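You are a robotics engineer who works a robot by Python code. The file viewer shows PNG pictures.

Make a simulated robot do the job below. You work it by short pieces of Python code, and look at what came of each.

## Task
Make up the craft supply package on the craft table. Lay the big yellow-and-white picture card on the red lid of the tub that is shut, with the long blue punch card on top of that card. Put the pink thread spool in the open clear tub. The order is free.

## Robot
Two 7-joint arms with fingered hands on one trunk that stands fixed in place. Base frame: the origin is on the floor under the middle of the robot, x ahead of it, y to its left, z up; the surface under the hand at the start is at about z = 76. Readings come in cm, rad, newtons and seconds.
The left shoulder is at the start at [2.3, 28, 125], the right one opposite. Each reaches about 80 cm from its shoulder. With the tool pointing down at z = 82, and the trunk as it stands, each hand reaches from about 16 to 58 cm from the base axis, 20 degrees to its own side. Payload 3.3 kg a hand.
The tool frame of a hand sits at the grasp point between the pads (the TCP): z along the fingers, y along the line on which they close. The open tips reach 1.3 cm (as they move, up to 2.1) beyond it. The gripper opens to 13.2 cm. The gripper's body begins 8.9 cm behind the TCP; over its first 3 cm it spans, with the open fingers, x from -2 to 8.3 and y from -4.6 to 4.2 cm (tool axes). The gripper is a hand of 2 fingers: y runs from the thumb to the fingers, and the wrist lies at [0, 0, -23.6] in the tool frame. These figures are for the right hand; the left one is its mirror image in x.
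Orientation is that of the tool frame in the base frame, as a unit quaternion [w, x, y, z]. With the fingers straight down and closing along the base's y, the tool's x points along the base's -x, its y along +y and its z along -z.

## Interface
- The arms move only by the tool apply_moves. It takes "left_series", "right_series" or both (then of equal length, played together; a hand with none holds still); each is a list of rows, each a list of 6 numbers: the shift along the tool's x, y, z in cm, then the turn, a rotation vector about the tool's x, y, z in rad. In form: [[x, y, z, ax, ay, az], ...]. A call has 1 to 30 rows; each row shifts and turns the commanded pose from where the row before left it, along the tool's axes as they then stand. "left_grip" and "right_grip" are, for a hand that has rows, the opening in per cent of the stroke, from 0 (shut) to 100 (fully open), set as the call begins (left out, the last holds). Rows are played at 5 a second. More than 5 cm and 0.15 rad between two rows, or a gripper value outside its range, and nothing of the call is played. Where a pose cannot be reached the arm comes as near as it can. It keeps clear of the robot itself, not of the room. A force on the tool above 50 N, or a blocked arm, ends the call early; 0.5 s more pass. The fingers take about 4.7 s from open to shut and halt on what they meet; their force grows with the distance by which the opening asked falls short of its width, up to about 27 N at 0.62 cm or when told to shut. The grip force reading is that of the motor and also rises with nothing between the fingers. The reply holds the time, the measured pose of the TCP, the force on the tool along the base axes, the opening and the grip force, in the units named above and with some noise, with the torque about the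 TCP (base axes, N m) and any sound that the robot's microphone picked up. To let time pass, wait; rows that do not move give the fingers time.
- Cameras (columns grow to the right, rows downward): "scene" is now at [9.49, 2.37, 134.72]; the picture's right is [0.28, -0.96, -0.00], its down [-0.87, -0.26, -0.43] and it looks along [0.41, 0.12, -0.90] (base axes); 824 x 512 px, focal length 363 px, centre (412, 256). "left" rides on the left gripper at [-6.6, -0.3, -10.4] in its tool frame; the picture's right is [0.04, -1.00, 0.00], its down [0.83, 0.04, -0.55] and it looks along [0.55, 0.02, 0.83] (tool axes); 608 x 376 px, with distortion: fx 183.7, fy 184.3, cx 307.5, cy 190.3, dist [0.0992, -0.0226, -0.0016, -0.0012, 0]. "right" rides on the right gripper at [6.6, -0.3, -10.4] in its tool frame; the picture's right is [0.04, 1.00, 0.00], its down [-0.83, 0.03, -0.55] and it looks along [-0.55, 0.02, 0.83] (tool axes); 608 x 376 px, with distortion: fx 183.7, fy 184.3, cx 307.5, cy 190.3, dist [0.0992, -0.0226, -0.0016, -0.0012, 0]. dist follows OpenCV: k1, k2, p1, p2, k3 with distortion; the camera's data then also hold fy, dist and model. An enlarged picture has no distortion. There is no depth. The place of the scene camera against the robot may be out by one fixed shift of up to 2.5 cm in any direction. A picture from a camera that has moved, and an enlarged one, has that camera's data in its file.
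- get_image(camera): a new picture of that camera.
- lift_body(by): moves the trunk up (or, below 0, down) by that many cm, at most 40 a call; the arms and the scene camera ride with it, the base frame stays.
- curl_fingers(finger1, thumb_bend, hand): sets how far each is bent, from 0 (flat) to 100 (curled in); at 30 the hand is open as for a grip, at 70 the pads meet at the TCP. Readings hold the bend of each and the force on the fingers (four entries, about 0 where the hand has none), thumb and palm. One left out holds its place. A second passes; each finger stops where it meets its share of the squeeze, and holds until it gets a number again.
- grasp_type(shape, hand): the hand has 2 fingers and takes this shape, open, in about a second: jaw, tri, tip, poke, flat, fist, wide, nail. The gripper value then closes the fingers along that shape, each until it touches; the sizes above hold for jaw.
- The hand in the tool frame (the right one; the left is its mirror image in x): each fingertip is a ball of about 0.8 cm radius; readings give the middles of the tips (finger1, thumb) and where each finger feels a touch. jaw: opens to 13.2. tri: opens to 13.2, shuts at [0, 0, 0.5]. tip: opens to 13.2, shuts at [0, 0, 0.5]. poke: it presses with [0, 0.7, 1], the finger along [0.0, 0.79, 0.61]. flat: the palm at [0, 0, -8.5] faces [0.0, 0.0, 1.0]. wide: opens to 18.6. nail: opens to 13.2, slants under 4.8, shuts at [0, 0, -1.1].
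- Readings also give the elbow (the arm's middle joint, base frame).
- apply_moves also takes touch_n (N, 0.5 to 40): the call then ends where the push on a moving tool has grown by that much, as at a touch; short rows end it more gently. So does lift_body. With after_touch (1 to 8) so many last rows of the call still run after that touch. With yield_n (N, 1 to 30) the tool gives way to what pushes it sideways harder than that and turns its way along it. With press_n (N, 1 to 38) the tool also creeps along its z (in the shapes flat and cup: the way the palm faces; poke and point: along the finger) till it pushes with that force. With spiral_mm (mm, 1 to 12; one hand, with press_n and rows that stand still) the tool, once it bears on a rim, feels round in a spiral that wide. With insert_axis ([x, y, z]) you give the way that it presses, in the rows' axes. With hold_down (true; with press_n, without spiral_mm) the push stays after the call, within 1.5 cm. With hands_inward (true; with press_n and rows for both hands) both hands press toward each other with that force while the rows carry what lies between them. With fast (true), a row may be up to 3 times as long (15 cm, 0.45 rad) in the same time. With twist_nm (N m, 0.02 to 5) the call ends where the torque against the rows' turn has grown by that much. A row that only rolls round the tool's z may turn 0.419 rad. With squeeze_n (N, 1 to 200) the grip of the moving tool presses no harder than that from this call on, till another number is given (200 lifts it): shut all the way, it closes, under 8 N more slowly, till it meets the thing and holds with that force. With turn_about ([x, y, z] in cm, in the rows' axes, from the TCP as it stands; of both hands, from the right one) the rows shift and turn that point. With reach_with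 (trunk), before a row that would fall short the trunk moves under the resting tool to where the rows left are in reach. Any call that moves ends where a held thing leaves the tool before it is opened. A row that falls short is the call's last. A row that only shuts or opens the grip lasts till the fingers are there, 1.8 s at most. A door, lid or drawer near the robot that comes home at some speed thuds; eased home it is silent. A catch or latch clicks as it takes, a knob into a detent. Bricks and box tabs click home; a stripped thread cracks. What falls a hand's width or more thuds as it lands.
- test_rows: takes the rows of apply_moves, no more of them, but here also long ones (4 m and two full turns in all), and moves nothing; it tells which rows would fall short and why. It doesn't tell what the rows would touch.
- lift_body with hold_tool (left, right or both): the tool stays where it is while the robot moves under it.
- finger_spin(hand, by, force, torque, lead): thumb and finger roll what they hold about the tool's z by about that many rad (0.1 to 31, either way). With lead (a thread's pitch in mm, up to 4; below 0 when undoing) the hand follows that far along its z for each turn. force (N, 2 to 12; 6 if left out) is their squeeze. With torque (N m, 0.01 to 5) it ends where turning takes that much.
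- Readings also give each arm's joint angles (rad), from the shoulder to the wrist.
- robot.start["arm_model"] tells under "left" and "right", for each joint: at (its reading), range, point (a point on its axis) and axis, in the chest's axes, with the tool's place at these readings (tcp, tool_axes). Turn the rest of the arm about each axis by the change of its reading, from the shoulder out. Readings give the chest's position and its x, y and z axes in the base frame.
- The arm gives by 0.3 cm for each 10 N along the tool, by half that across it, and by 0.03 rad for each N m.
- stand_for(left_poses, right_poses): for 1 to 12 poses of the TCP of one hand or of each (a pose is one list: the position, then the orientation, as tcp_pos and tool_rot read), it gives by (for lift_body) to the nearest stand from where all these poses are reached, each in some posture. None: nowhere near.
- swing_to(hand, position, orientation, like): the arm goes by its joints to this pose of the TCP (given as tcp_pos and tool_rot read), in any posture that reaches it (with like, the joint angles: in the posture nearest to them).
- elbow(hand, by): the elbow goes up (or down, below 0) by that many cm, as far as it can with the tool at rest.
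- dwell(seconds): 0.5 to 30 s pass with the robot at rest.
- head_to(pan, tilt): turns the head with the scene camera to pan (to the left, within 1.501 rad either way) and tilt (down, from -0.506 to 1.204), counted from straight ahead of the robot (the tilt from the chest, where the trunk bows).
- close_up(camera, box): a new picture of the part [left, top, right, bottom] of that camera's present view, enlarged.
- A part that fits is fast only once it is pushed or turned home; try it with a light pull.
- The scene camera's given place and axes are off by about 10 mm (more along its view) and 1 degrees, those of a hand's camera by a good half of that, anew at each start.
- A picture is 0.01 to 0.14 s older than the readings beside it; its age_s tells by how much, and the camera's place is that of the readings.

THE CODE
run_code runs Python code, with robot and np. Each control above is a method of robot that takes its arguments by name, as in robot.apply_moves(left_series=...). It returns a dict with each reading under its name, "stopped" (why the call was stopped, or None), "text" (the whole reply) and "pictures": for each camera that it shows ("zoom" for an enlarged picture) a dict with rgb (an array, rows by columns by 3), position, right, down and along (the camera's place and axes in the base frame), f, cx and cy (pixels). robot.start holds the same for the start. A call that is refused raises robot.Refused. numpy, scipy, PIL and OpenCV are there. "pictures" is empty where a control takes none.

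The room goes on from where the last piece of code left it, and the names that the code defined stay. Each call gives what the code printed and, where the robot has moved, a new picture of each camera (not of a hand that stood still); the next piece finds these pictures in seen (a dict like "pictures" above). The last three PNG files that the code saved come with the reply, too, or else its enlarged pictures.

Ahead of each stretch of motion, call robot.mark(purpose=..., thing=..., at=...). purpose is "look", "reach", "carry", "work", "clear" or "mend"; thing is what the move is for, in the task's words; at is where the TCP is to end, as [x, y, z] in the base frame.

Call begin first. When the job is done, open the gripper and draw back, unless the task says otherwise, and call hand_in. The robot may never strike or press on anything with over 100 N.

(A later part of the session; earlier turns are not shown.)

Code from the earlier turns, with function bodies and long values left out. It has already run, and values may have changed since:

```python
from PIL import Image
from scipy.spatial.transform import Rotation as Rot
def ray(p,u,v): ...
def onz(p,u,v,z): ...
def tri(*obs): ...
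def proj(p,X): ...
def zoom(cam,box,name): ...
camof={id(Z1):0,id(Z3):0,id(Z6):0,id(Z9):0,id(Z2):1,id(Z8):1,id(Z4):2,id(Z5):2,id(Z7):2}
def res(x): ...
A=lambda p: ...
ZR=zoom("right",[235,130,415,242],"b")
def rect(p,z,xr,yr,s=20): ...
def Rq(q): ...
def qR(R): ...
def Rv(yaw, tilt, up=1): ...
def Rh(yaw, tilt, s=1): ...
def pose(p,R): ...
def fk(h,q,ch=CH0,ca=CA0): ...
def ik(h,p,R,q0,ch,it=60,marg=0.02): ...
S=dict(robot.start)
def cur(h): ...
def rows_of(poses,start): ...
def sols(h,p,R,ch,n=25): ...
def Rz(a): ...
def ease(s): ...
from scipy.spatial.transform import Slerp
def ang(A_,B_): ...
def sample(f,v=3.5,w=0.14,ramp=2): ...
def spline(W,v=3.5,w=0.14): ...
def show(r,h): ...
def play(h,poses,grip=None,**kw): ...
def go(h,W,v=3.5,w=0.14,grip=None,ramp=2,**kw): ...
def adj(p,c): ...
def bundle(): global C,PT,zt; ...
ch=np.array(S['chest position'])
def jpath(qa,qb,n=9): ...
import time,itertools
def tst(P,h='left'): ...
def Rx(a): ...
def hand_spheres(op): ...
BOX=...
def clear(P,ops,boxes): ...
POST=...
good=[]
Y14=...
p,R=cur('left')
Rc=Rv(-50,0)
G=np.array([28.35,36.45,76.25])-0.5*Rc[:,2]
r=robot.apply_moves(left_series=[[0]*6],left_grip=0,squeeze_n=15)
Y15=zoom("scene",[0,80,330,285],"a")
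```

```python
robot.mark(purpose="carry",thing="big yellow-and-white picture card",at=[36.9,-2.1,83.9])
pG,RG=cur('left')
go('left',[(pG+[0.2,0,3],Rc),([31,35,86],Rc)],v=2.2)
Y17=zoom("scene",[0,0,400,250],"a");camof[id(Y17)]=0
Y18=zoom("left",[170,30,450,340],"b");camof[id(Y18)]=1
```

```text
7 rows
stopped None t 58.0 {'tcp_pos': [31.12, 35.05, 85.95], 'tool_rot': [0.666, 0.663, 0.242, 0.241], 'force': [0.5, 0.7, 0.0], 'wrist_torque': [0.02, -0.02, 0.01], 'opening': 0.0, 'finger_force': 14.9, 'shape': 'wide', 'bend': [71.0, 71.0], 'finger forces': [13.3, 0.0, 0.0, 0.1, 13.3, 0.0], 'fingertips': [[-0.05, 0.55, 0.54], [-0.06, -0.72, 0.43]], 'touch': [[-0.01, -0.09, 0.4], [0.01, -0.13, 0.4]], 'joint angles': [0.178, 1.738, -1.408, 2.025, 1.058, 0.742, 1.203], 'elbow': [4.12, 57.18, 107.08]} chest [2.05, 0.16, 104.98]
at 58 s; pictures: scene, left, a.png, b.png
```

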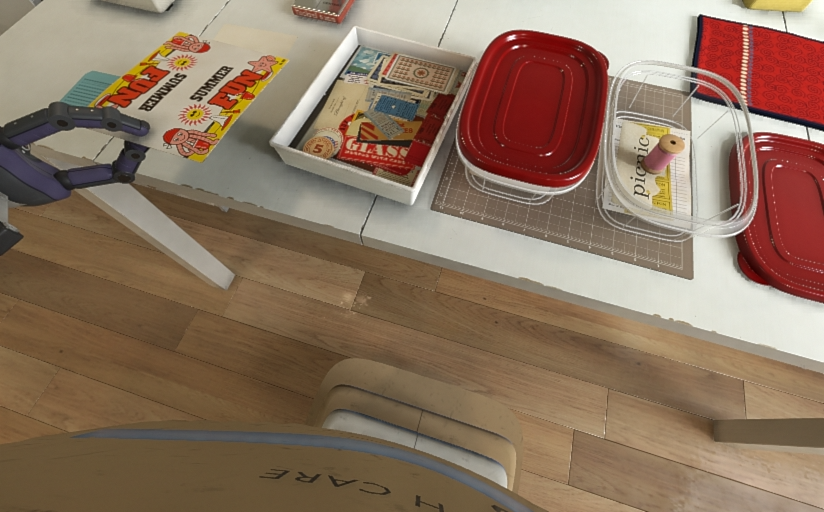

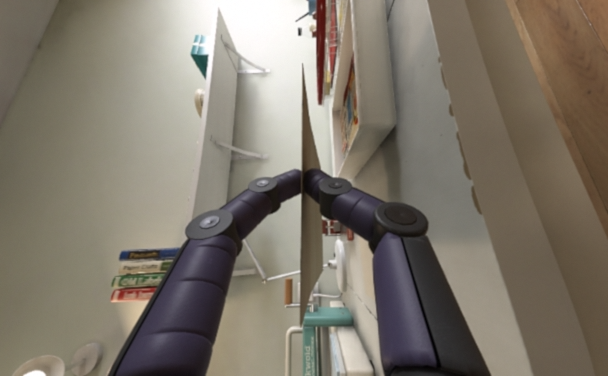

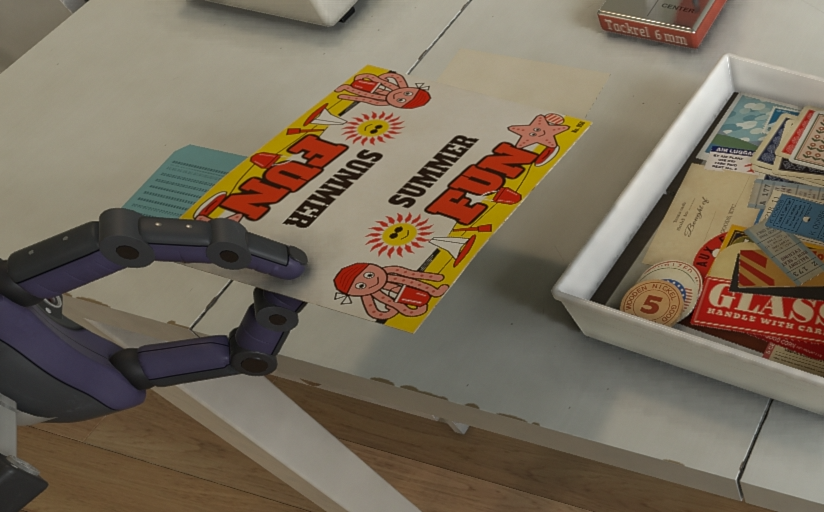

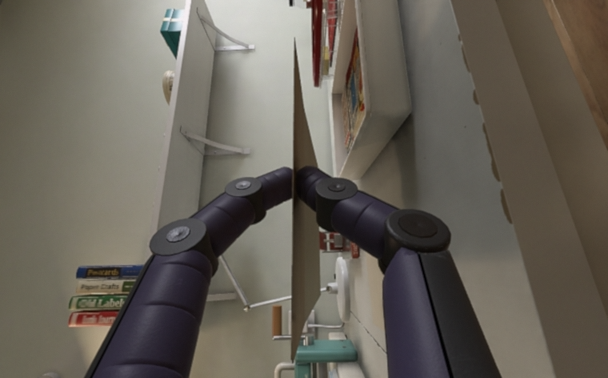

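```python
pH,RH=cur('left')
CC=[]
for a,b in[((414,333),(295,37)),((592,122),(319,178)),((365,65),(321,291))]:
    X,e=tri((A(Y17),*a),(A(Y18),*b));CC.append(X);print(X,e,X-pH)
Y19=zoom("left",[270,0,390,120],"b");camof[id(Y19)]=1
sc=seen['scene'];camof[id(sc)]=0;KEEP=[sc]
Y20=zoom("scene",[390,20,690,207],"c");camof[id(Y20)]=0
Image.fromarray(np.hstack([rect(A(Y20),83.2,(34,68),(-14,10),22),rect(A(ZR),83.2,(34,68),(-14,10),22)])).save('a.png')
for m in([([37,26,88.3],Rv(-58,0)),([39,14,88.7],Rv(-60,0)),([37.3,2,88],Rv(-52,0)),([36.5,-2.1,86.5],Rv(-49,0))],):
    P=sample(spline([cur('left')]+[(np.array(u,float),v) for u,v in m],3),3);print(len(P),tst(P+[([36.5,-2.1,83.7],Rv(-49,0))]),clear(P,[0]*len(P),BOX))
```

```text
[29.8  27.57 86.02] [0.32, 0.32] [-1.32 -7.48  0.07]
[48.45 28.09 83.86] [0.58, 0.58] [17.33 -6.96 -2.09]
[47.08 41.52 84.87] [0.1, 0.1] [15.96  6.47 -1.08]
16 every row is in reach {'table': (5.3, 15), 'leg': (16.1, 3), 'box': (3.3, 12), 'tub': (1.2, 12)}
at 58 s; pictures: scene, b.png, c.png, a.png
```

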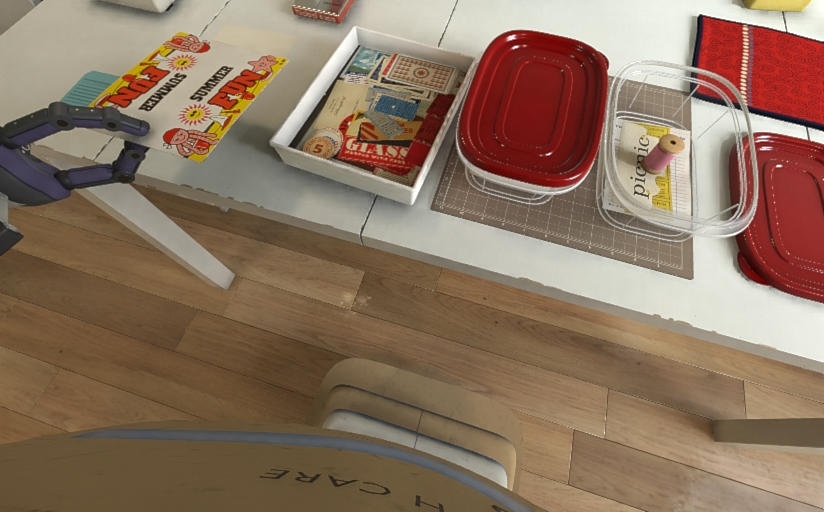

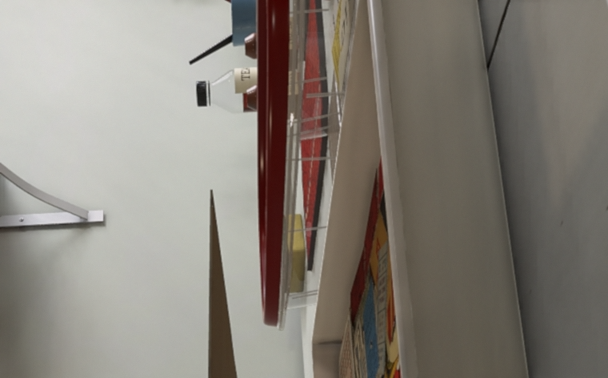

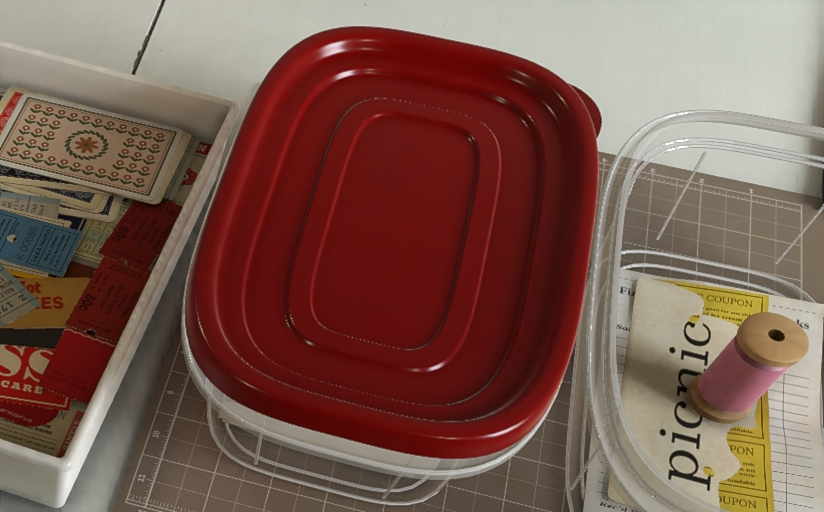

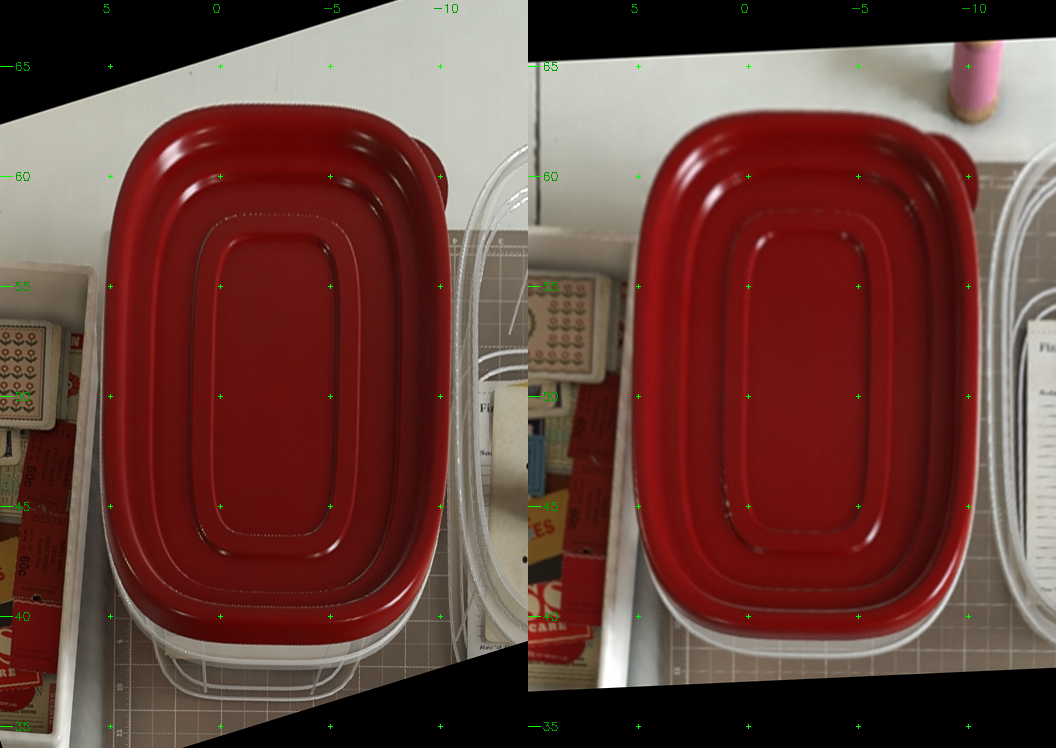

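```python
def ony(p,u,v,y):
    o,d=ray(p,u,v);return o+d*(y-o[1])/d[1]
print('lid top',ony(A(Y19),268,100,4.8),ony(A(Y19),258,100,-9.8),'skirt',ony(A(Y19),289,100,5.3))
def Ry(a): return Rot.from_rotvec([0,np.radians(a),0]).as_matrix()
Rpl=Ry(13)@Rv(-49.3,0)
pin=np.array([44.1,-2.6,87.6]);TP=pin-0.5*Rpl[:,2]
m=[([37.5,26,88.5],Rv(-57,0)),([41.5,13,90],Ry(4)@Rv(-57,0)),(TP+[0,1.5,3.0],Ry(10)@Rv(-50,0)),(TP+[0,0,2.0],Rpl)]
P=sample(spline([cur('left')]+[(np.array(u,float),v) for u,v in m],3),3,ramp=3);t=tst(P+[(TP,Rpl),(TP+[-4,1,-0.5],Rpl)]);print(len(P),t,clear(P+[(TP,Rpl)],[0]*40,BOX))
if t.startswith('every'):
    robot.mark(purpose="carry",thing="big yellow-and-white picture card",at=TP.tolist())
    play('left',P)
    Y21=zoom("scene",[370,0,700,205],"a");camof[id(Y21)]=0
    Y22=zoom("left",[200,30,480,340],"b");camof[id(Y22)]=1
```

```text
lid top [44.09  4.8  83.86] [54.03 -9.8  83.69] skirt [43.8   5.3  82.84]
17 every row is in reach {'table': (5.5, 0), 'leg': (16.2, 3), 'box': (3.9, 5), 'tub': (-0.2, 17)}
stopped None t 61.9 {'tcp_pos': [43.78, -2.31, 89.68], 'tool_rot': [0.631, 0.686, 0.319, 0.171], 'force': [0.5, 0.3, 0.4], 'wrist_torque': [0.0, -0.02, -0.02], 'opening': 0.0, 'finger_force': 15.2, 'shape': 'wide', 'bend': [71.0, 71.0], 'finger forces': [13.2, 0.0, 0.0, 0.1, 13.2, 0.1], 'fingertips': [[-0.05, 0.55, 0.54], [-0.06, -0.72, 0.43]], 'touch': [[-0.07, -0.11, 0.42], [0.01, -0.12, 0.47]], 'joint angles': [0.754, 0.518, -1.042, 2.227, -0.136, -0.717, 1.073], 'elbow': [21.3, 40.35, 84.81]} chest [2.12, -0.17, 104.94]
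at 62 s; pictures: scene, left, a.png, b.png
```

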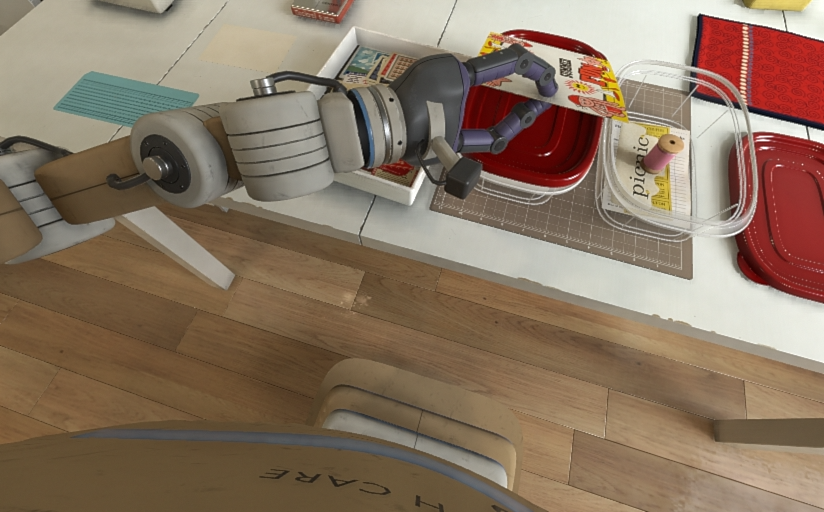

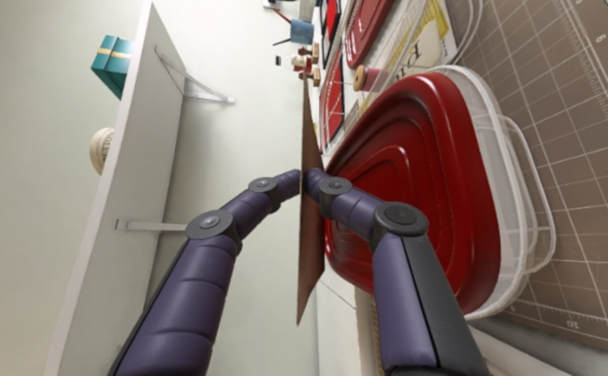

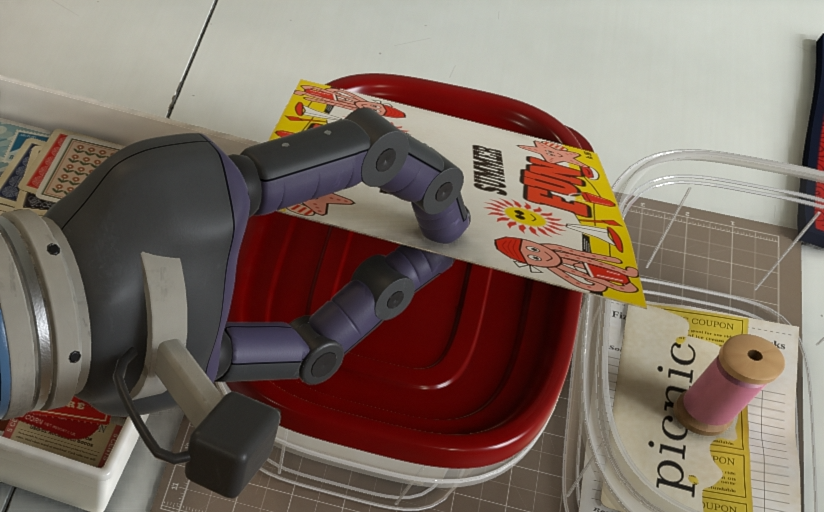

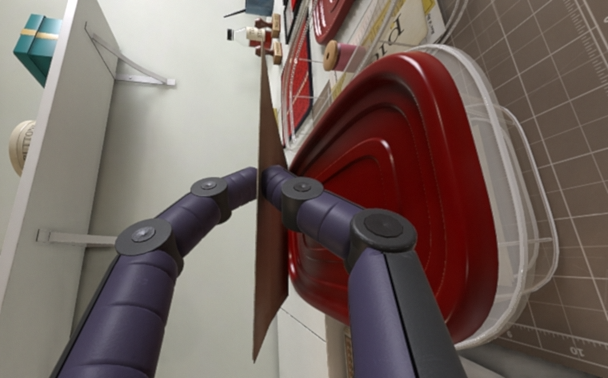

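```python
p,R=cur('left')
for n,a,b in[('nr',(648,309),(263,47)),('fr',(595,147),(288,172)),('fl',(301,80),(288,294)),('midjoint',(322,363),(390,229)),('distal',(396,298),(304,186))]:
    X,e=tri((A(Y21),*a),(A(Y22),*b));print(n,X,e,'tool',R.T@(X-p))
print([onz(A(Y21),*a,83.9) for a in[(595,147),(301,80)]])
for z in(83.3,83.7):
    print(z,'crest near',onz(A(Y22),478,200,z),onz(A(Y20),390,420,z),'right',onz(A(Y22),340,92,z),onz(A(Y20),583,260,z),'left',onz(A(Y22),330,318,z),onz(A(Y20),215,200,z),'far',onz(A(Y20),460,45,z))
```

```text
nr [ 43.32 -10.27  89.54] [0.47, 0.47] tool [-5.51 -0.24  5.75]
fr [60.83 -9.98 83.27] [0.38, 0.38] tool [ 8.65 -2.47 17.6 ]
fl [58.61  4.65 84.93] [0.04, 0.04] tool [16.29 -1.34  4.87]
midjoint [39.05  0.46 87.34] [0.25, 0.25] tool [-1.29 -3.33 -4.77]
distal [41.69 -1.55 88.68] [0.23, 0.23] tool [-0.88 -1.44 -1.76]
[array([ 59.48, -10.  ,  83.9 ]), array([60.19,  4.82, 83.9 ])]
83.3 crest near [39.8  -0.38 83.3 ] [39.98 -3.81 83.3 ] right [ 47.06 -10.66  83.3 ] [ 50.57 -10.2   83.3 ] left [52.68  5.78 83.3 ] [49.4   5.27 83.3 ] far [62.86 -3.49 83.3 ]
83.7 crest near [39.5  -0.29 83.7 ] [39.64 -3.74 83.7 ] right [ 46.43 -10.1   83.7 ] [ 50.09 -10.05  83.7 ] left [51.79  5.58 83.7 ] [48.93  5.21 83.7 ] far [62.22 -3.43 83.7 ]
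at 62 s; pictures: none, as the robot has not moved
```

```python
p,R=cur('left');R=Rpl
r=go('left',[(p+[-0.4,0.1,-1.9],R)],v=0.7,ramp=1,touch_n=2.5)
robot.mark(purpose="clear",thing="big yellow-and-white picture card",at=[38.5,-1.5,86.5])
r=robot.curl_fingers(finger1=60,hand="left");show(r,'left')
Y23=zoom("scene",[370,0,700,205],"a");camof[id(Y23)]=0
Y24=zoom("left",[200,30,480,340],"b");camof[id(Y24)]=1
```

```text
4 rows
stopped stopped in row 4 (left hand): the force on the tool changed by as much as was asked; the commanded pose now lies on the row's line, as far along as the tool got t 63.6 {'tcp_pos': [43.25, -2.2, 87.83], 'tool_rot': [0.63, 0.687, 0.32, 0.17], 'force': [0.9, 0.2, 2.9], 'wrist_torque': [0.05, 0.01, -0.02], 'opening': 0.0, 'finger_force': 14.8, 'shape': 'wide', 'bend': [71.0, 71.0], 'finger forces': [13.7, 0.0, 0.0, 0.0, 15.8, 0.0], 'fingertips': [[-0.05, 0.55, 0.54], [-0.01, -0.58, 0.43]], 'touch': [[-0.03, -0.02, 0.42], [-0.07, -0.17, 0.46]], 'joint angles': [0.693, 0.52, -1.054, 2.211, -0.079, -0.682, 0.99], 'elbow': [19.9, 40.21, 83.62]} chest [2.11, -0.17, 104.94]
stopped None t 64.5 {'tcp_pos': [43.48, -2.25, 87.82], 'tool_rot': [0.629, 0.688, 0.321, 0.17], 'force': [0.1, 0.2, 1.9], 'mean force': [-0.17, -0.31, 2.05], 'wrist_torque': [0.06, 0.11, 0.01], 'opening': 1.37, 'finger_force': 1.1, 'shape': 'fingers', 'bend': [61.0, 71.0], 'finger forces': [0.0, 0.0, 0.1, 0.0, 2.4, 0.0], 'fingertips': [[0.03, 2.26, 0.6], [-0.01, -0.6, 0.26]], 'touch': [None, [0.21, -5.04, -3.92]], 'joint angles': [0.695, 0.52, -1.054, 2.21, -0.082, -0.684, 0.993], 'elbow': [19.9, 40.21, 83.62]} chest [2.09, -0.17, 104.95]
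at 65 s; pictures: scene, left, a.png, b.png
```

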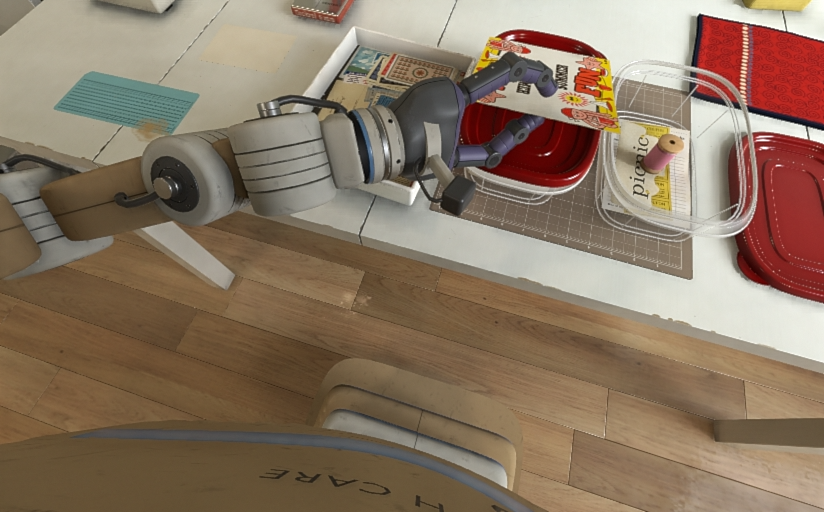

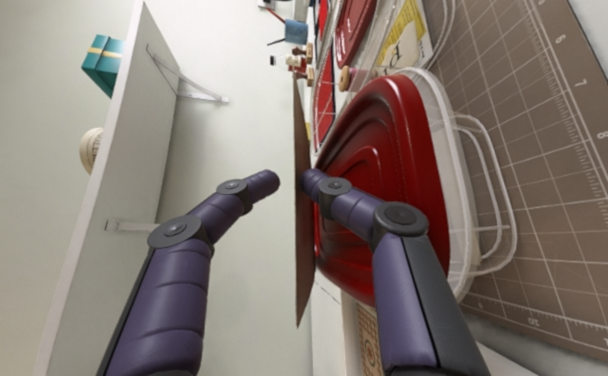

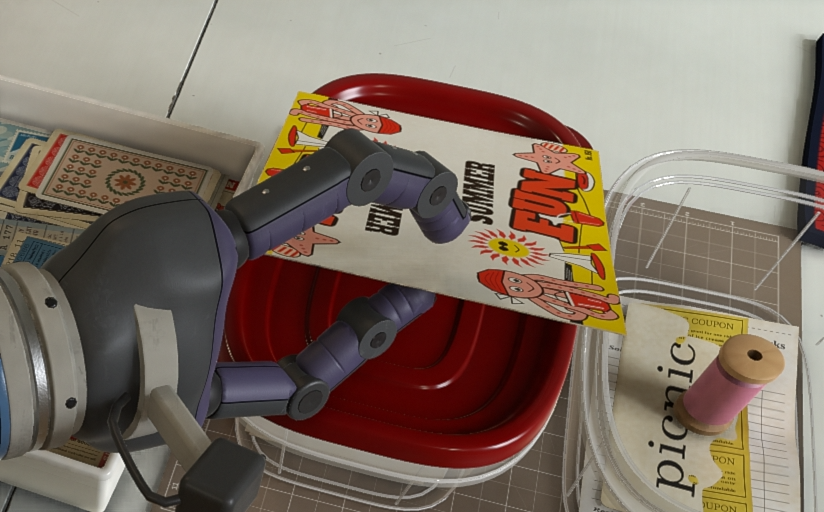

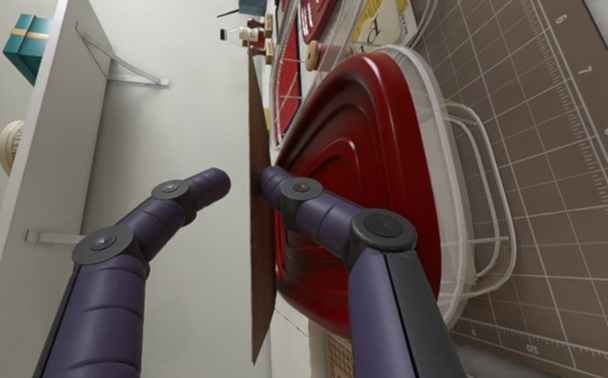

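```python
p,R=cur('left');print('rim touch',p+R@[0.21,-5.04,-3.92])
r=play('left',[(p+d,Rpl) for d in([-0.2,0,0.25],[-0.9,0,0.25],[-1.8,0,0.05],[-2.7,0,-0.35],[-3.6,0,-0.8],[-4.5,0,-1.2],[-5.3,0,-1.5],[-5.8,0,-1.6])])
Y23=zoom("scene",[370,0,700,205],"a");camof[id(Y23)]=0
Y24=zoom("left",[200,30,480,340],"b");camof[id(Y24)]=1
```

```text
rim touch [39.99  0.87 83.47]
stopped None t 67.2 {'tcp_pos': [37.66, -2.11, 86.21], 'tool_rot': [0.632, 0.687, 0.317, 0.167], 'force': [-0.2, 0.1, -0.1], 'wrist_torque': [0.04, 0.0, 0.0], 'opening': 1.58, 'finger_force': 0.1, 'shape': 'fingers', 'bend': [60.0, 71.0], 'finger forces': [0.1, 0.0, 0.0, 0.0, 0.0, 0.0], 'fingertips': [[-0.05, 2.39, 0.5], [-0.01, -0.6, 0.26]], 'joint angles': [0.471, 0.52, -1.087, 2.354, 0.103, -0.723, 0.703], 'elbow': [15.19, 40.21, 80.91]} chest [2.08, -0.17, 104.95]
at 67 s; pictures: scene, left, a.png, b.png
```

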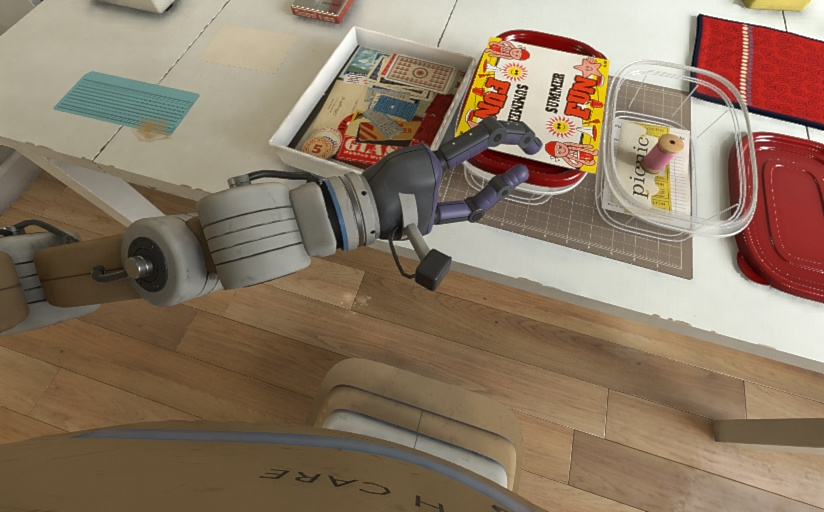

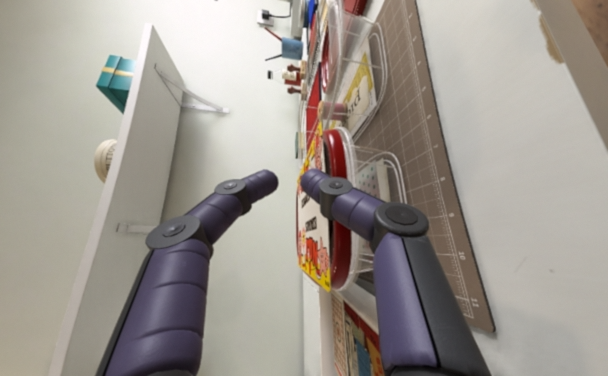

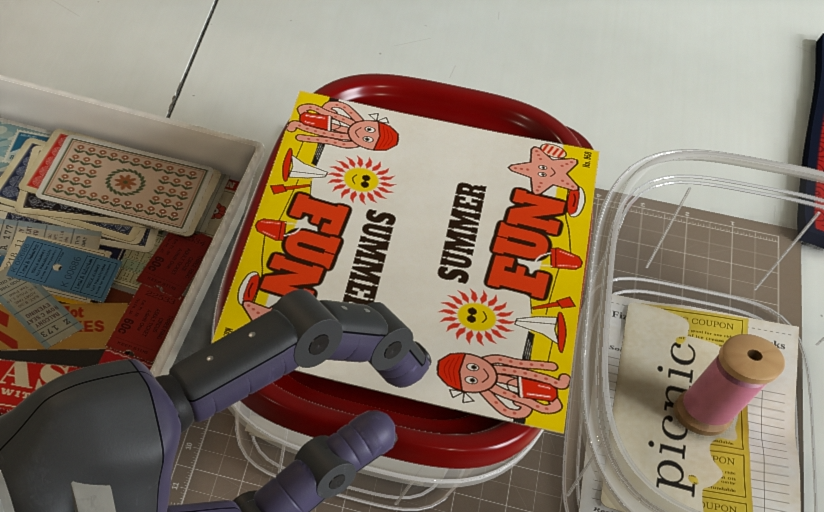

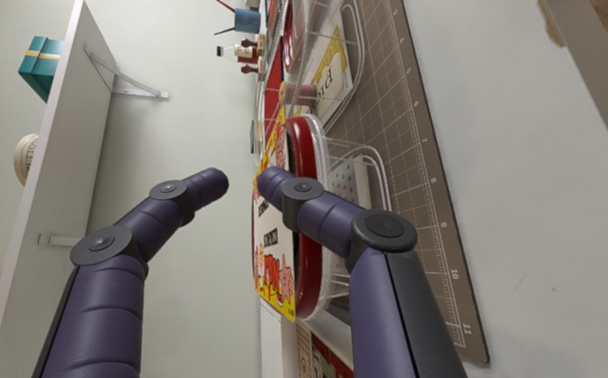

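```python
Y25=zoom("scene",[20,50,240,187],"a");camof[id(Y25)]=0
print('pic on lid',[onz(A(Y23),*a,83.55) for a in[(300,91),(598,149),(563,433)]])
Image.fromarray(rect(A(Y25),76.03,(28,50),(38,68),28)).save('b.png')
for s,tl in((1,40),(1,50),(-1,52),(-1,62)):
    Ra=Rh(2,tl,s);Rb=Rh(-43,tl,s)
    p,R=cur('left');sl=Slerp([0,1],Rot.from_matrix([R,Ra]))
    W=[([40,10,91],sl(0.15).as_matrix()),([45,35,90],sl(0.6).as_matrix()),([46.7,52.5,78],Ra),([41.5,53.3,77],Rh(-20,tl,s)),([37,52.6,77],Rb),([35,52.6,81],Rb),([24,51,81],Slerp([0,1],Rot.from_matrix([Rb,Rv(-10,0)]))(0.55).as_matrix()),([23,50,76.1],Rv(-10,0)),([28,50,76.1],Rv(-10,0)),([31,48,85],Rv(-25,0)),([38,28,89],Rv(-55,0)),([42,12,90],Rv(-58,0)),([43.5,-2.2,88],Ry(10)@Rv(-55,0))]
    print(s,tl,tst(W))
```

```text
pic on lid [array([59.85,  4.74, 83.55]), array([ 59.91, -10.29,  83.55]), array([ 41.72, -10.17,  83.55])]
1 40 left hand would fall short: row 1, 2, 3 (row 1: joint 4 at its end (1 is at the shoulder); short by 4.4 cm and 0.105 rad; another posture of the arm reaches the last pose; with reach_with the robot looks for a 
1 50 left hand would fall short: row 1, 2, 3, 4 (row 1: joint 4 at its end (1 is at the shoulder); short by 5.3 cm and 0.122 rad; another posture of the arm reaches the last pose; with reach_with the robot looks for
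-1 52 left hand would fall short: row 1, 8, 9 (row 1: joint 4 at its end (1 is at the shoulder); short by 3.3 cm and 0.052 rad; another posture of the arm reaches the last pose; with reach_with the robot looks for a 
-1 62 left hand would fall short: row 8, 9 (row 8: joint 2, 3 at its end (1 is at the shoulder); short by 0.8 cm and 0.14 rad; another posture of the arm reaches the last pose; with reach_with the robot looks for a p
at 67 s; pictures: scene, a.png, b.png
```

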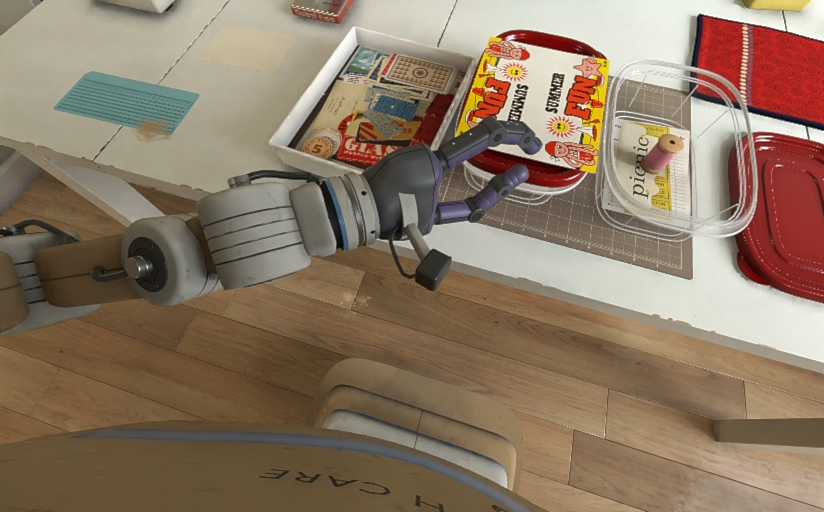

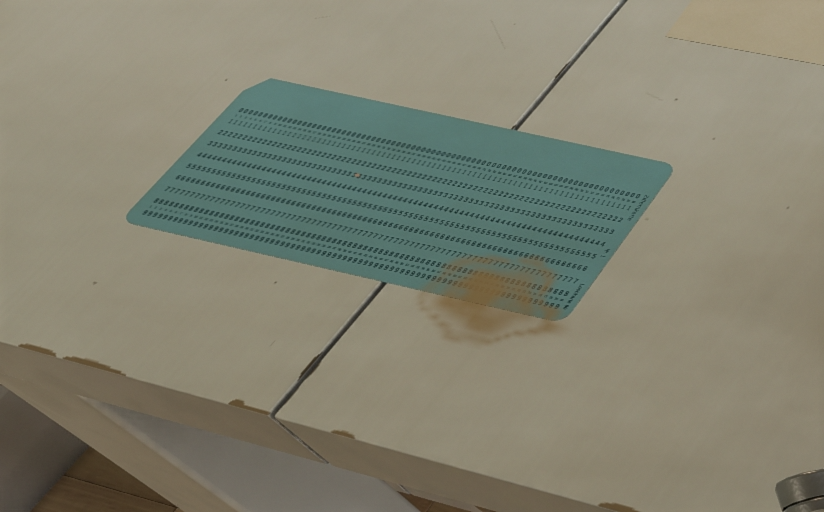

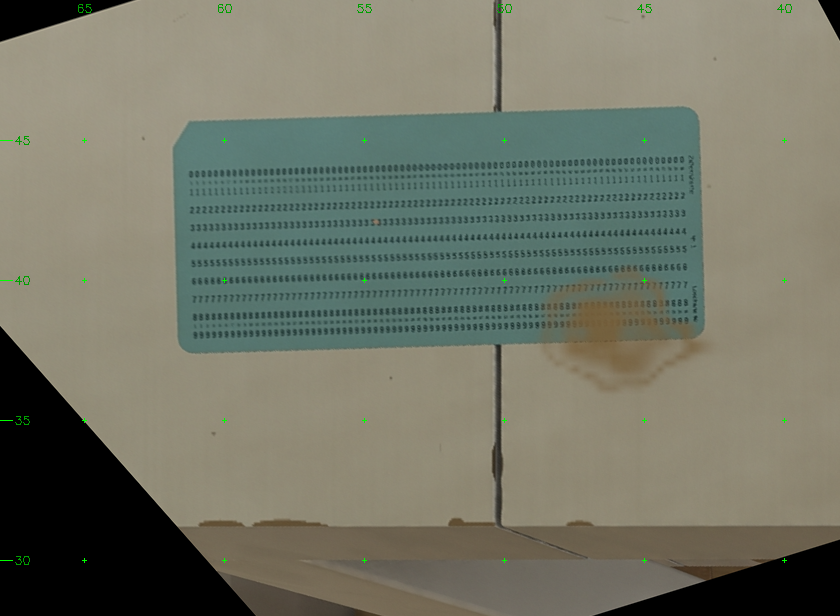

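```python
BC=np.array([41.82,52.35]);BY=1.75
def push_pose(u,tl,s=1,turn=42,xe=33.9,gap=0.3,z=76.75):
    Rr=(BC[0]-xe)/(np.sin(np.radians(turn-BY))+np.sin(np.radians(BY)))
    e=lambda a:np.array([-np.sin(np.radians(a)),np.cos(np.radians(a))]);n=lambda a:np.array([np.cos(np.radians(a)),np.sin(np.radians(a))])
    icr=BC+Rr*e(BY);a=BY-turn*u;c=icr-Rr*e(a)
    R=Rh(a,tl,s);tip=np.r_[c+(4.13+gap)*n(a),z]
    return tip-0.5*R[:,2],R,c
print(push_pose(1,35)[2])
p,R=cur('left')
for s,tl in((1,30),(1,36),(-1,52)):
    Pa,Ra,_=push_pose(0,tl,s,gap=1.1);Pb,Rb,_=push_pose(1,tl,s)
    print([ (q,pts[3]) for q,pts in sols('left',Pa,Ra,ch,12)])
    for mid,f in(([44,40,85],0.35),([40,44,84],0.3),([47,40,85],0.6)):
        R1=Rv(-62,5);sl=Slerp([0,1],Rot.from_matrix([R1,Ra]))
        W=[([37.5,3,88.5],Rv(-57,6)),([39,18,88],R1),(mid,sl(f).as_matrix()),(Pa+[0,0,1],Ra),push_pose(0.5,tl,s)[:2],(Pb,Rb),(Pb+[-2,0,4],Rb),([22,51,81],Slerp([0,1],Rot.from_matrix([Rb,Rv(-8,0)]))(0.55).as_matrix()),([22,50,76.1],Rv(-8,0)),([28,49.5,76.1],Rv(-8,0)),([31,48,85],Rv(-25,0)),([38,28,89],Rv(-55,0)),([42,12,90],Rv(-58,0)),([43.5,-2.2,88],Ry(10)@Rv(-55,0))]
        print(s,tl,mid,tst(W))
```

```text
[33.9  55.12]
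[(array([-0.98,  2.37, -0.58,  1.86,  1.09, -0.55, -2.67]), array([ 22.22,  49.17, 112.4 ])), (array([-0.96,  2.34, -0.56,  1.86,  1.06, -0.53, -2.69]), array([ 21.52,  49.71, 112.53])), (array([-0.74,  2.08, -0.41,  1.9 ,  0.74, -0.42, -2.86]), array([ 15.17,  53.79, 111.91])), (array([-0.55,  1.88, -0.36,  1.91,  0.49, -0.36, -2.98]), array([ 10.42,  55.88, 109.65])), (array([-0.28,  0.92,  0.47,  1.9 , -0.63, -0.39,  2.71]), array([ 0.13, 51.86, 88.62])), (array([ 0.28,  0.35,  0.98,  1.81, -1.43, -0.73,  2.31]), array([10.28, 39.93, 79.11]))]
1 30 [44, 40, 85] every row is in reach
1 30 [40, 44, 84] every row is in reach
1 30 [47, 40, 85] every row is in reach
[(array([-0.97,  2.54, -0.7 ,  1.86,  1.05, -0.53, -2.46]), array([ 24.83,  45.74, 114.26])), (array([-0.16,  1.74, -0.43,  1.93,  0.05, -0.32, -2.98]), array([  7.1 ,  56.71, 107.97])), (array([-0.16,  1.74, -0.43,  1.93,  0.05, -0.32, -2.98]), array([  7.1 ,  56.71, 107.97])), (array([-0.58,  2.07, -0.4 ,  1.91,  0.45, -0.35, -2.77]), array([ 13.75,  53.91, 113.49])), (array([-0.38,  1.21,  0.37,  1.91, -0.55, -0.37,  2.98]), array([ 1.92, 55.46, 95.49])), (array([ 0.94, -0.17,  1.32,  1.92,  0.28, -1.72, -0.01]), array([26.08, 25.56, 86.21]))]
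1 36 [44, 40, 85] every row is in reach
1 36 [40, 44, 84] every row is in reach
1 36 [47, 40, 85] every row is in reach
[(array([ 2.16,  1.47, -2.28,  1.8 , -0.72, -0.21,  0.27]), array([  8.92,  56.59, 105.72])), (array([ 1.41,  1.49, -1.45,  1.79, -0.8 , -0.23,  0.23]), array([  8.62,  56.64, 104.03])), (array([ 0.77,  1.47, -0.74,  1.78, -0.88, -0.26,  0.19]), array([  8.43,  56.57, 102.41])), (array([-0.72,  2.55, -0.54,  1.82,  0.47, -0.15,  0.88]), array([ 22.17,  45.33, 119.31])), (array([-0.71,  2.54, -0.53,  1.82,  0.46, -0.15,  0.88]), array([ 21.99,  45.51, 119.32])), (array([ 0.33,  1.25, -0.04,  1.75, -1.15, -0.38,  0.06]), array([ 8.67, 55.45, 96.7 ])), (array([-1.13,  1.66,  1.03,  1.8 , -0.74, -0.22,  0.26]), array([  8.83,  56.61, 105.3 ])), (array([ 1.9 ,  0.15,  1.97,  1.72,  1.29, -0.46,  1.29]), array([ 31.52,  34.65, 110.81]))]
-1 52 [44, 40, 85] every row is in reach
-1 52 [40, 44, 84] every row is in reach
-1 52 [47, 40, 85] left hand would fall short: row 9, 10 (row 9: joint 2, 3 at its end (1 is at the shoulder); short by 1.2 cm and 0.209 rad; another posture of the arm reaches the last pose; with reach_with the robot looks for a
at 67 s; pictures: scene
```

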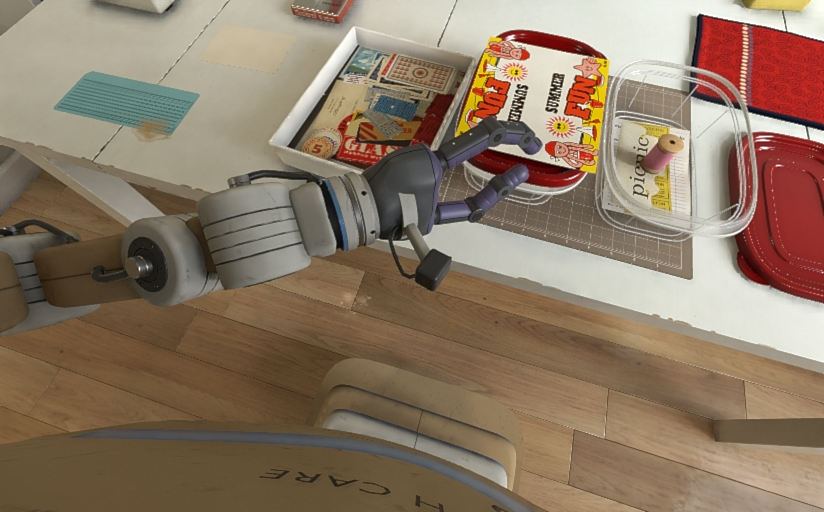

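```python
TL=33
Pa,Ra,_=push_pose(0,TL,gap=1.2);R1=Rv(-62,5);sl=Slerp([0,1],Rot.from_matrix([R1,Ra]))
m=[([37.3,3,89],Rv(-57,6)),([39.5,19,89],R1),([44,40,86.5],sl(0.4).as_matrix()),(Pa+[0,-0.5,3.5],sl(0.95).as_matrix()),(Pa+[0,0,0.9],Ra)]
P=sample(spline([cur('left')]+[(np.array(u,float),v) for u,v in m],4,0.145),4,0.145)
ops=[min(13.2,1.6+4*0.2*(i+1)) for i in range(len(P))]
t=tst(P);cl=clear(P[:-1],ops,BOX);print(len(P),t,cl)
if t.startswith('every') and min(v[0] for v in cl.values())>=0.9:
    robot.mark(purpose="reach",thing="long blue punch card",at=Pa.tolist())
    play('left',P,grip=71)
```

```text
23 every row is in reach {'table': (1.9, 21), 'leg': (9.0, 21), 'box': (1.9, 8), 'tub': (0.7, 0)}
at 67 s; pictures: scene
```

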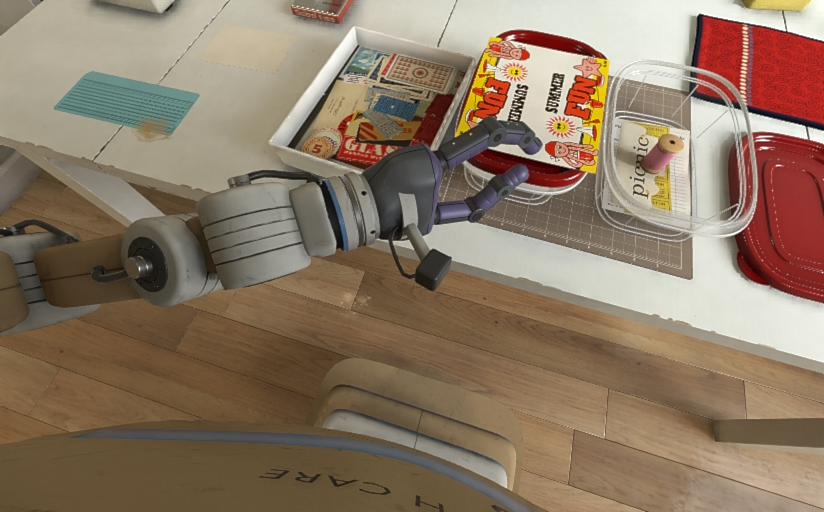

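```python
robot.mark(purpose="reach",thing="long blue punch card",at=Pa.tolist())
play('left',P,grip=71)
```

```text
stopped None t 73.9 {'tcp_pos': [46.59, 52.6, 78.02], 'tool_rot': [0.478, -0.016, 0.878, 0.008], 'force': [0.2, -0.1, -0.7], 'wrist_torque': [-0.02, 0.03, 0.02], 'opening': 13.14, 'finger_force': 0.0, 'shape': 'wide', 'bend': [30.0, 30.0], 'finger forces': [0.0, 0.1, 0.0, 0.1, 0.0, 0.0], 'fingertips': [[-0.02, 7.38, 0.49], [-0.05, -7.53, 0.36]], 'joint angles': [-0.089, 0.789, 0.609, 1.922, -0.998, -0.504, 2.721], 'elbow': [2.9, 49.53, 85.43]} chest [2.09, 0.12, 104.82]
at 74 s; pictures: scene, left
```

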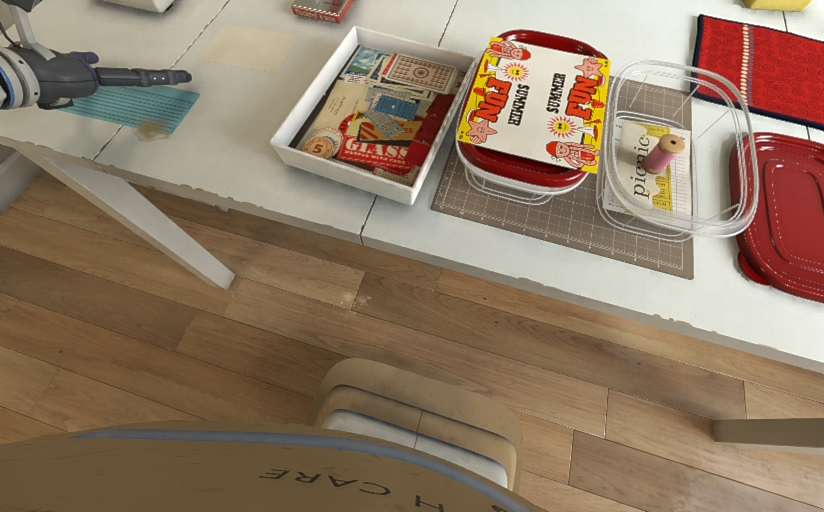

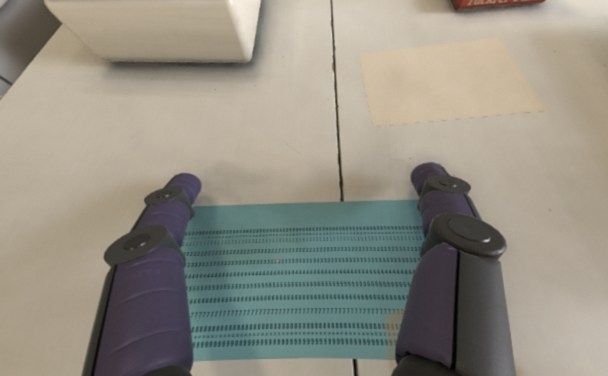

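```python
L=seen['left'];camof[id(L)]=1;KEEP.append(L)
print([onz(A(L),*uv,76.03) for uv in[(200,205),(410,199),(200,360),(390,358)]])
p,R=cur('left');print([p+R@t for t in S['left_fingertips']])
r=play('left',[(p+[0.1*min(i,2),0,-z],Ra) for i,z in enumerate([0.3,0.55,0.75,0.95,1.15,1.35,1.55,1.75])],touch_n=2.5)
```

```text
[array([45.65, 60.12, 76.03]), array([46.03, 46.03, 76.03]), array([37.75, 57.95, 76.03]), array([37.97, 48.81, 76.03])]
[array([46.75, 59.99, 77.76]), array([47.19, 45.09, 77.88])]
stopped stopped in row 7 (left hand): the force on the tool changed by as much as was asked; the commanded pose now lies on the row's line, as far along as the tool got t 75.8 {'tcp_pos': [46.68, 52.62, 77.03], 'tool_rot': [0.477, -0.012, 0.879, 0.005], 'force': [-0.4, -0.5, 0.5], 'wrist_torque': [-0.01, 0.01, 0.04], 'opening': 13.16, 'finger_force': 0.0, 'shape': 'wide', 'bend': [30.0, 30.0], 'finger forces': [0.3, 0.1, 0.0, 0.1, 0.3, 0.0], 'fingertips': [[-0.02, 7.38, 0.49], [0.0, -7.39, 0.43]], 'touch': [[0.54, 7.4, 0.89], [0.66, -7.38, 0.87]], 'joint angles': [-0.089, 0.771, 0.595, 1.894, -0.972, -0.494, 2.672], 'elbow': [2.64, 49.48, 84.98]} chest [2.08, 0.1, 104.82]
at 76 s; pictures: scene, left
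```

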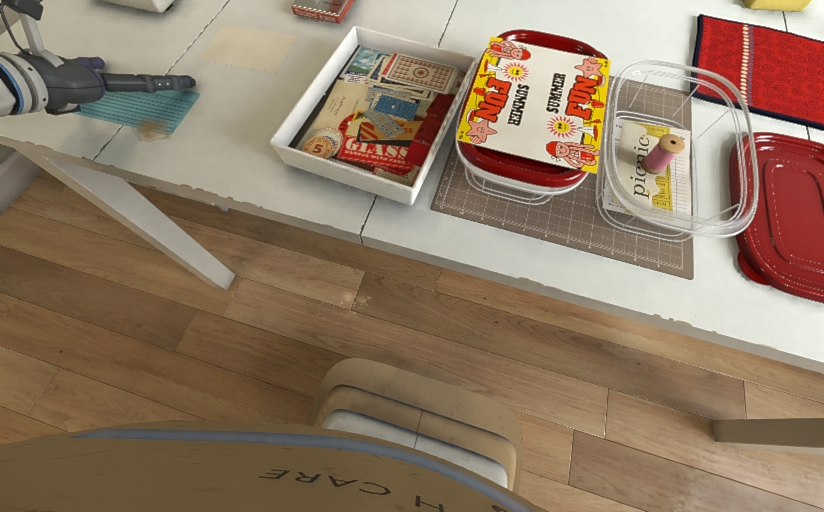

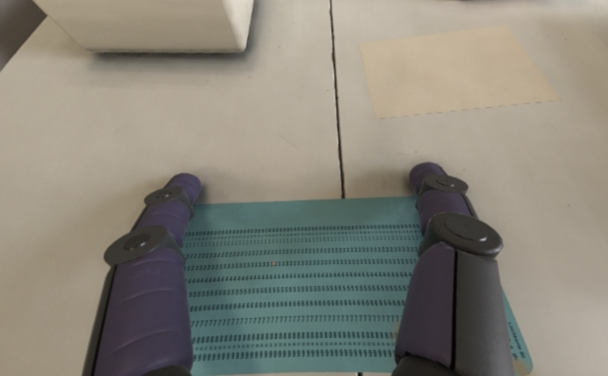

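```python
Pb,Rb,_=push_pose(1,TL)
robot.mark(purpose="work",thing="long blue punch card",at=Pb.tolist())
P=[push_pose(0,TL,gap=g)[:2] for g in(1.2,0.85,0.35)]+[push_pose(u,TL)[:2] for u in np.linspace(0,0.65,12)[1:]]
t=tst(P+[(Pb,Rb)]);print(t)
if t.startswith('every'):
    ax=(cur('left')[1].T@np.array([0,0,-1.])).tolist()
    r=play('left',P,press_n=5,insert_axis=ax)
    Y26=zoom("scene",[0,50,260,212],"a");camof[id(Y26)]=0
    L=robot.get_image(camera='left')['pictures']['left'];camof[id(L)]=1;KEEP.append(L)
    Image.fromarray(np.hstack([rect(A(q),76.03,(22,50),(40,70),20) for q in(Y26,L)])).save('b.png');print(push_pose(.65,TL)[2])
```

```text
every row is in reach
stopped None t 79.1 {'tcp_pos': [40.25, 51.75, 77.05], 'tool_rot': [0.466, 0.19, 0.857, -0.105], 'force': [2.5, -0.4, 6.1], 'wrist_torque': [-0.34, 0.12, 0.14], 'opening': 13.08, 'finger_force': 0.0, 'shape': 'wide', 'bend': [30.0, 30.0], 'finger forces': [0.9, 0.0, 0.1, 0.1, 5.5, 0.0], 'fingertips': [[0.01, 7.31, 0.42], [0.0, -7.39, 0.43]], 'touch': [[0.49, 7.64, 1.05], [0.54, -8.03, 1.14]], 'joint angles': [-0.286, 0.925, 0.803, 1.66, -1.204, 0.117, 2.346], 'elbow': [-0.19, 52.73, 89.15]} chest [2.05, 0.09, 104.83]
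[36.41 53.49]
at 79 s; pictures: scene, left, a.png, b.png
```

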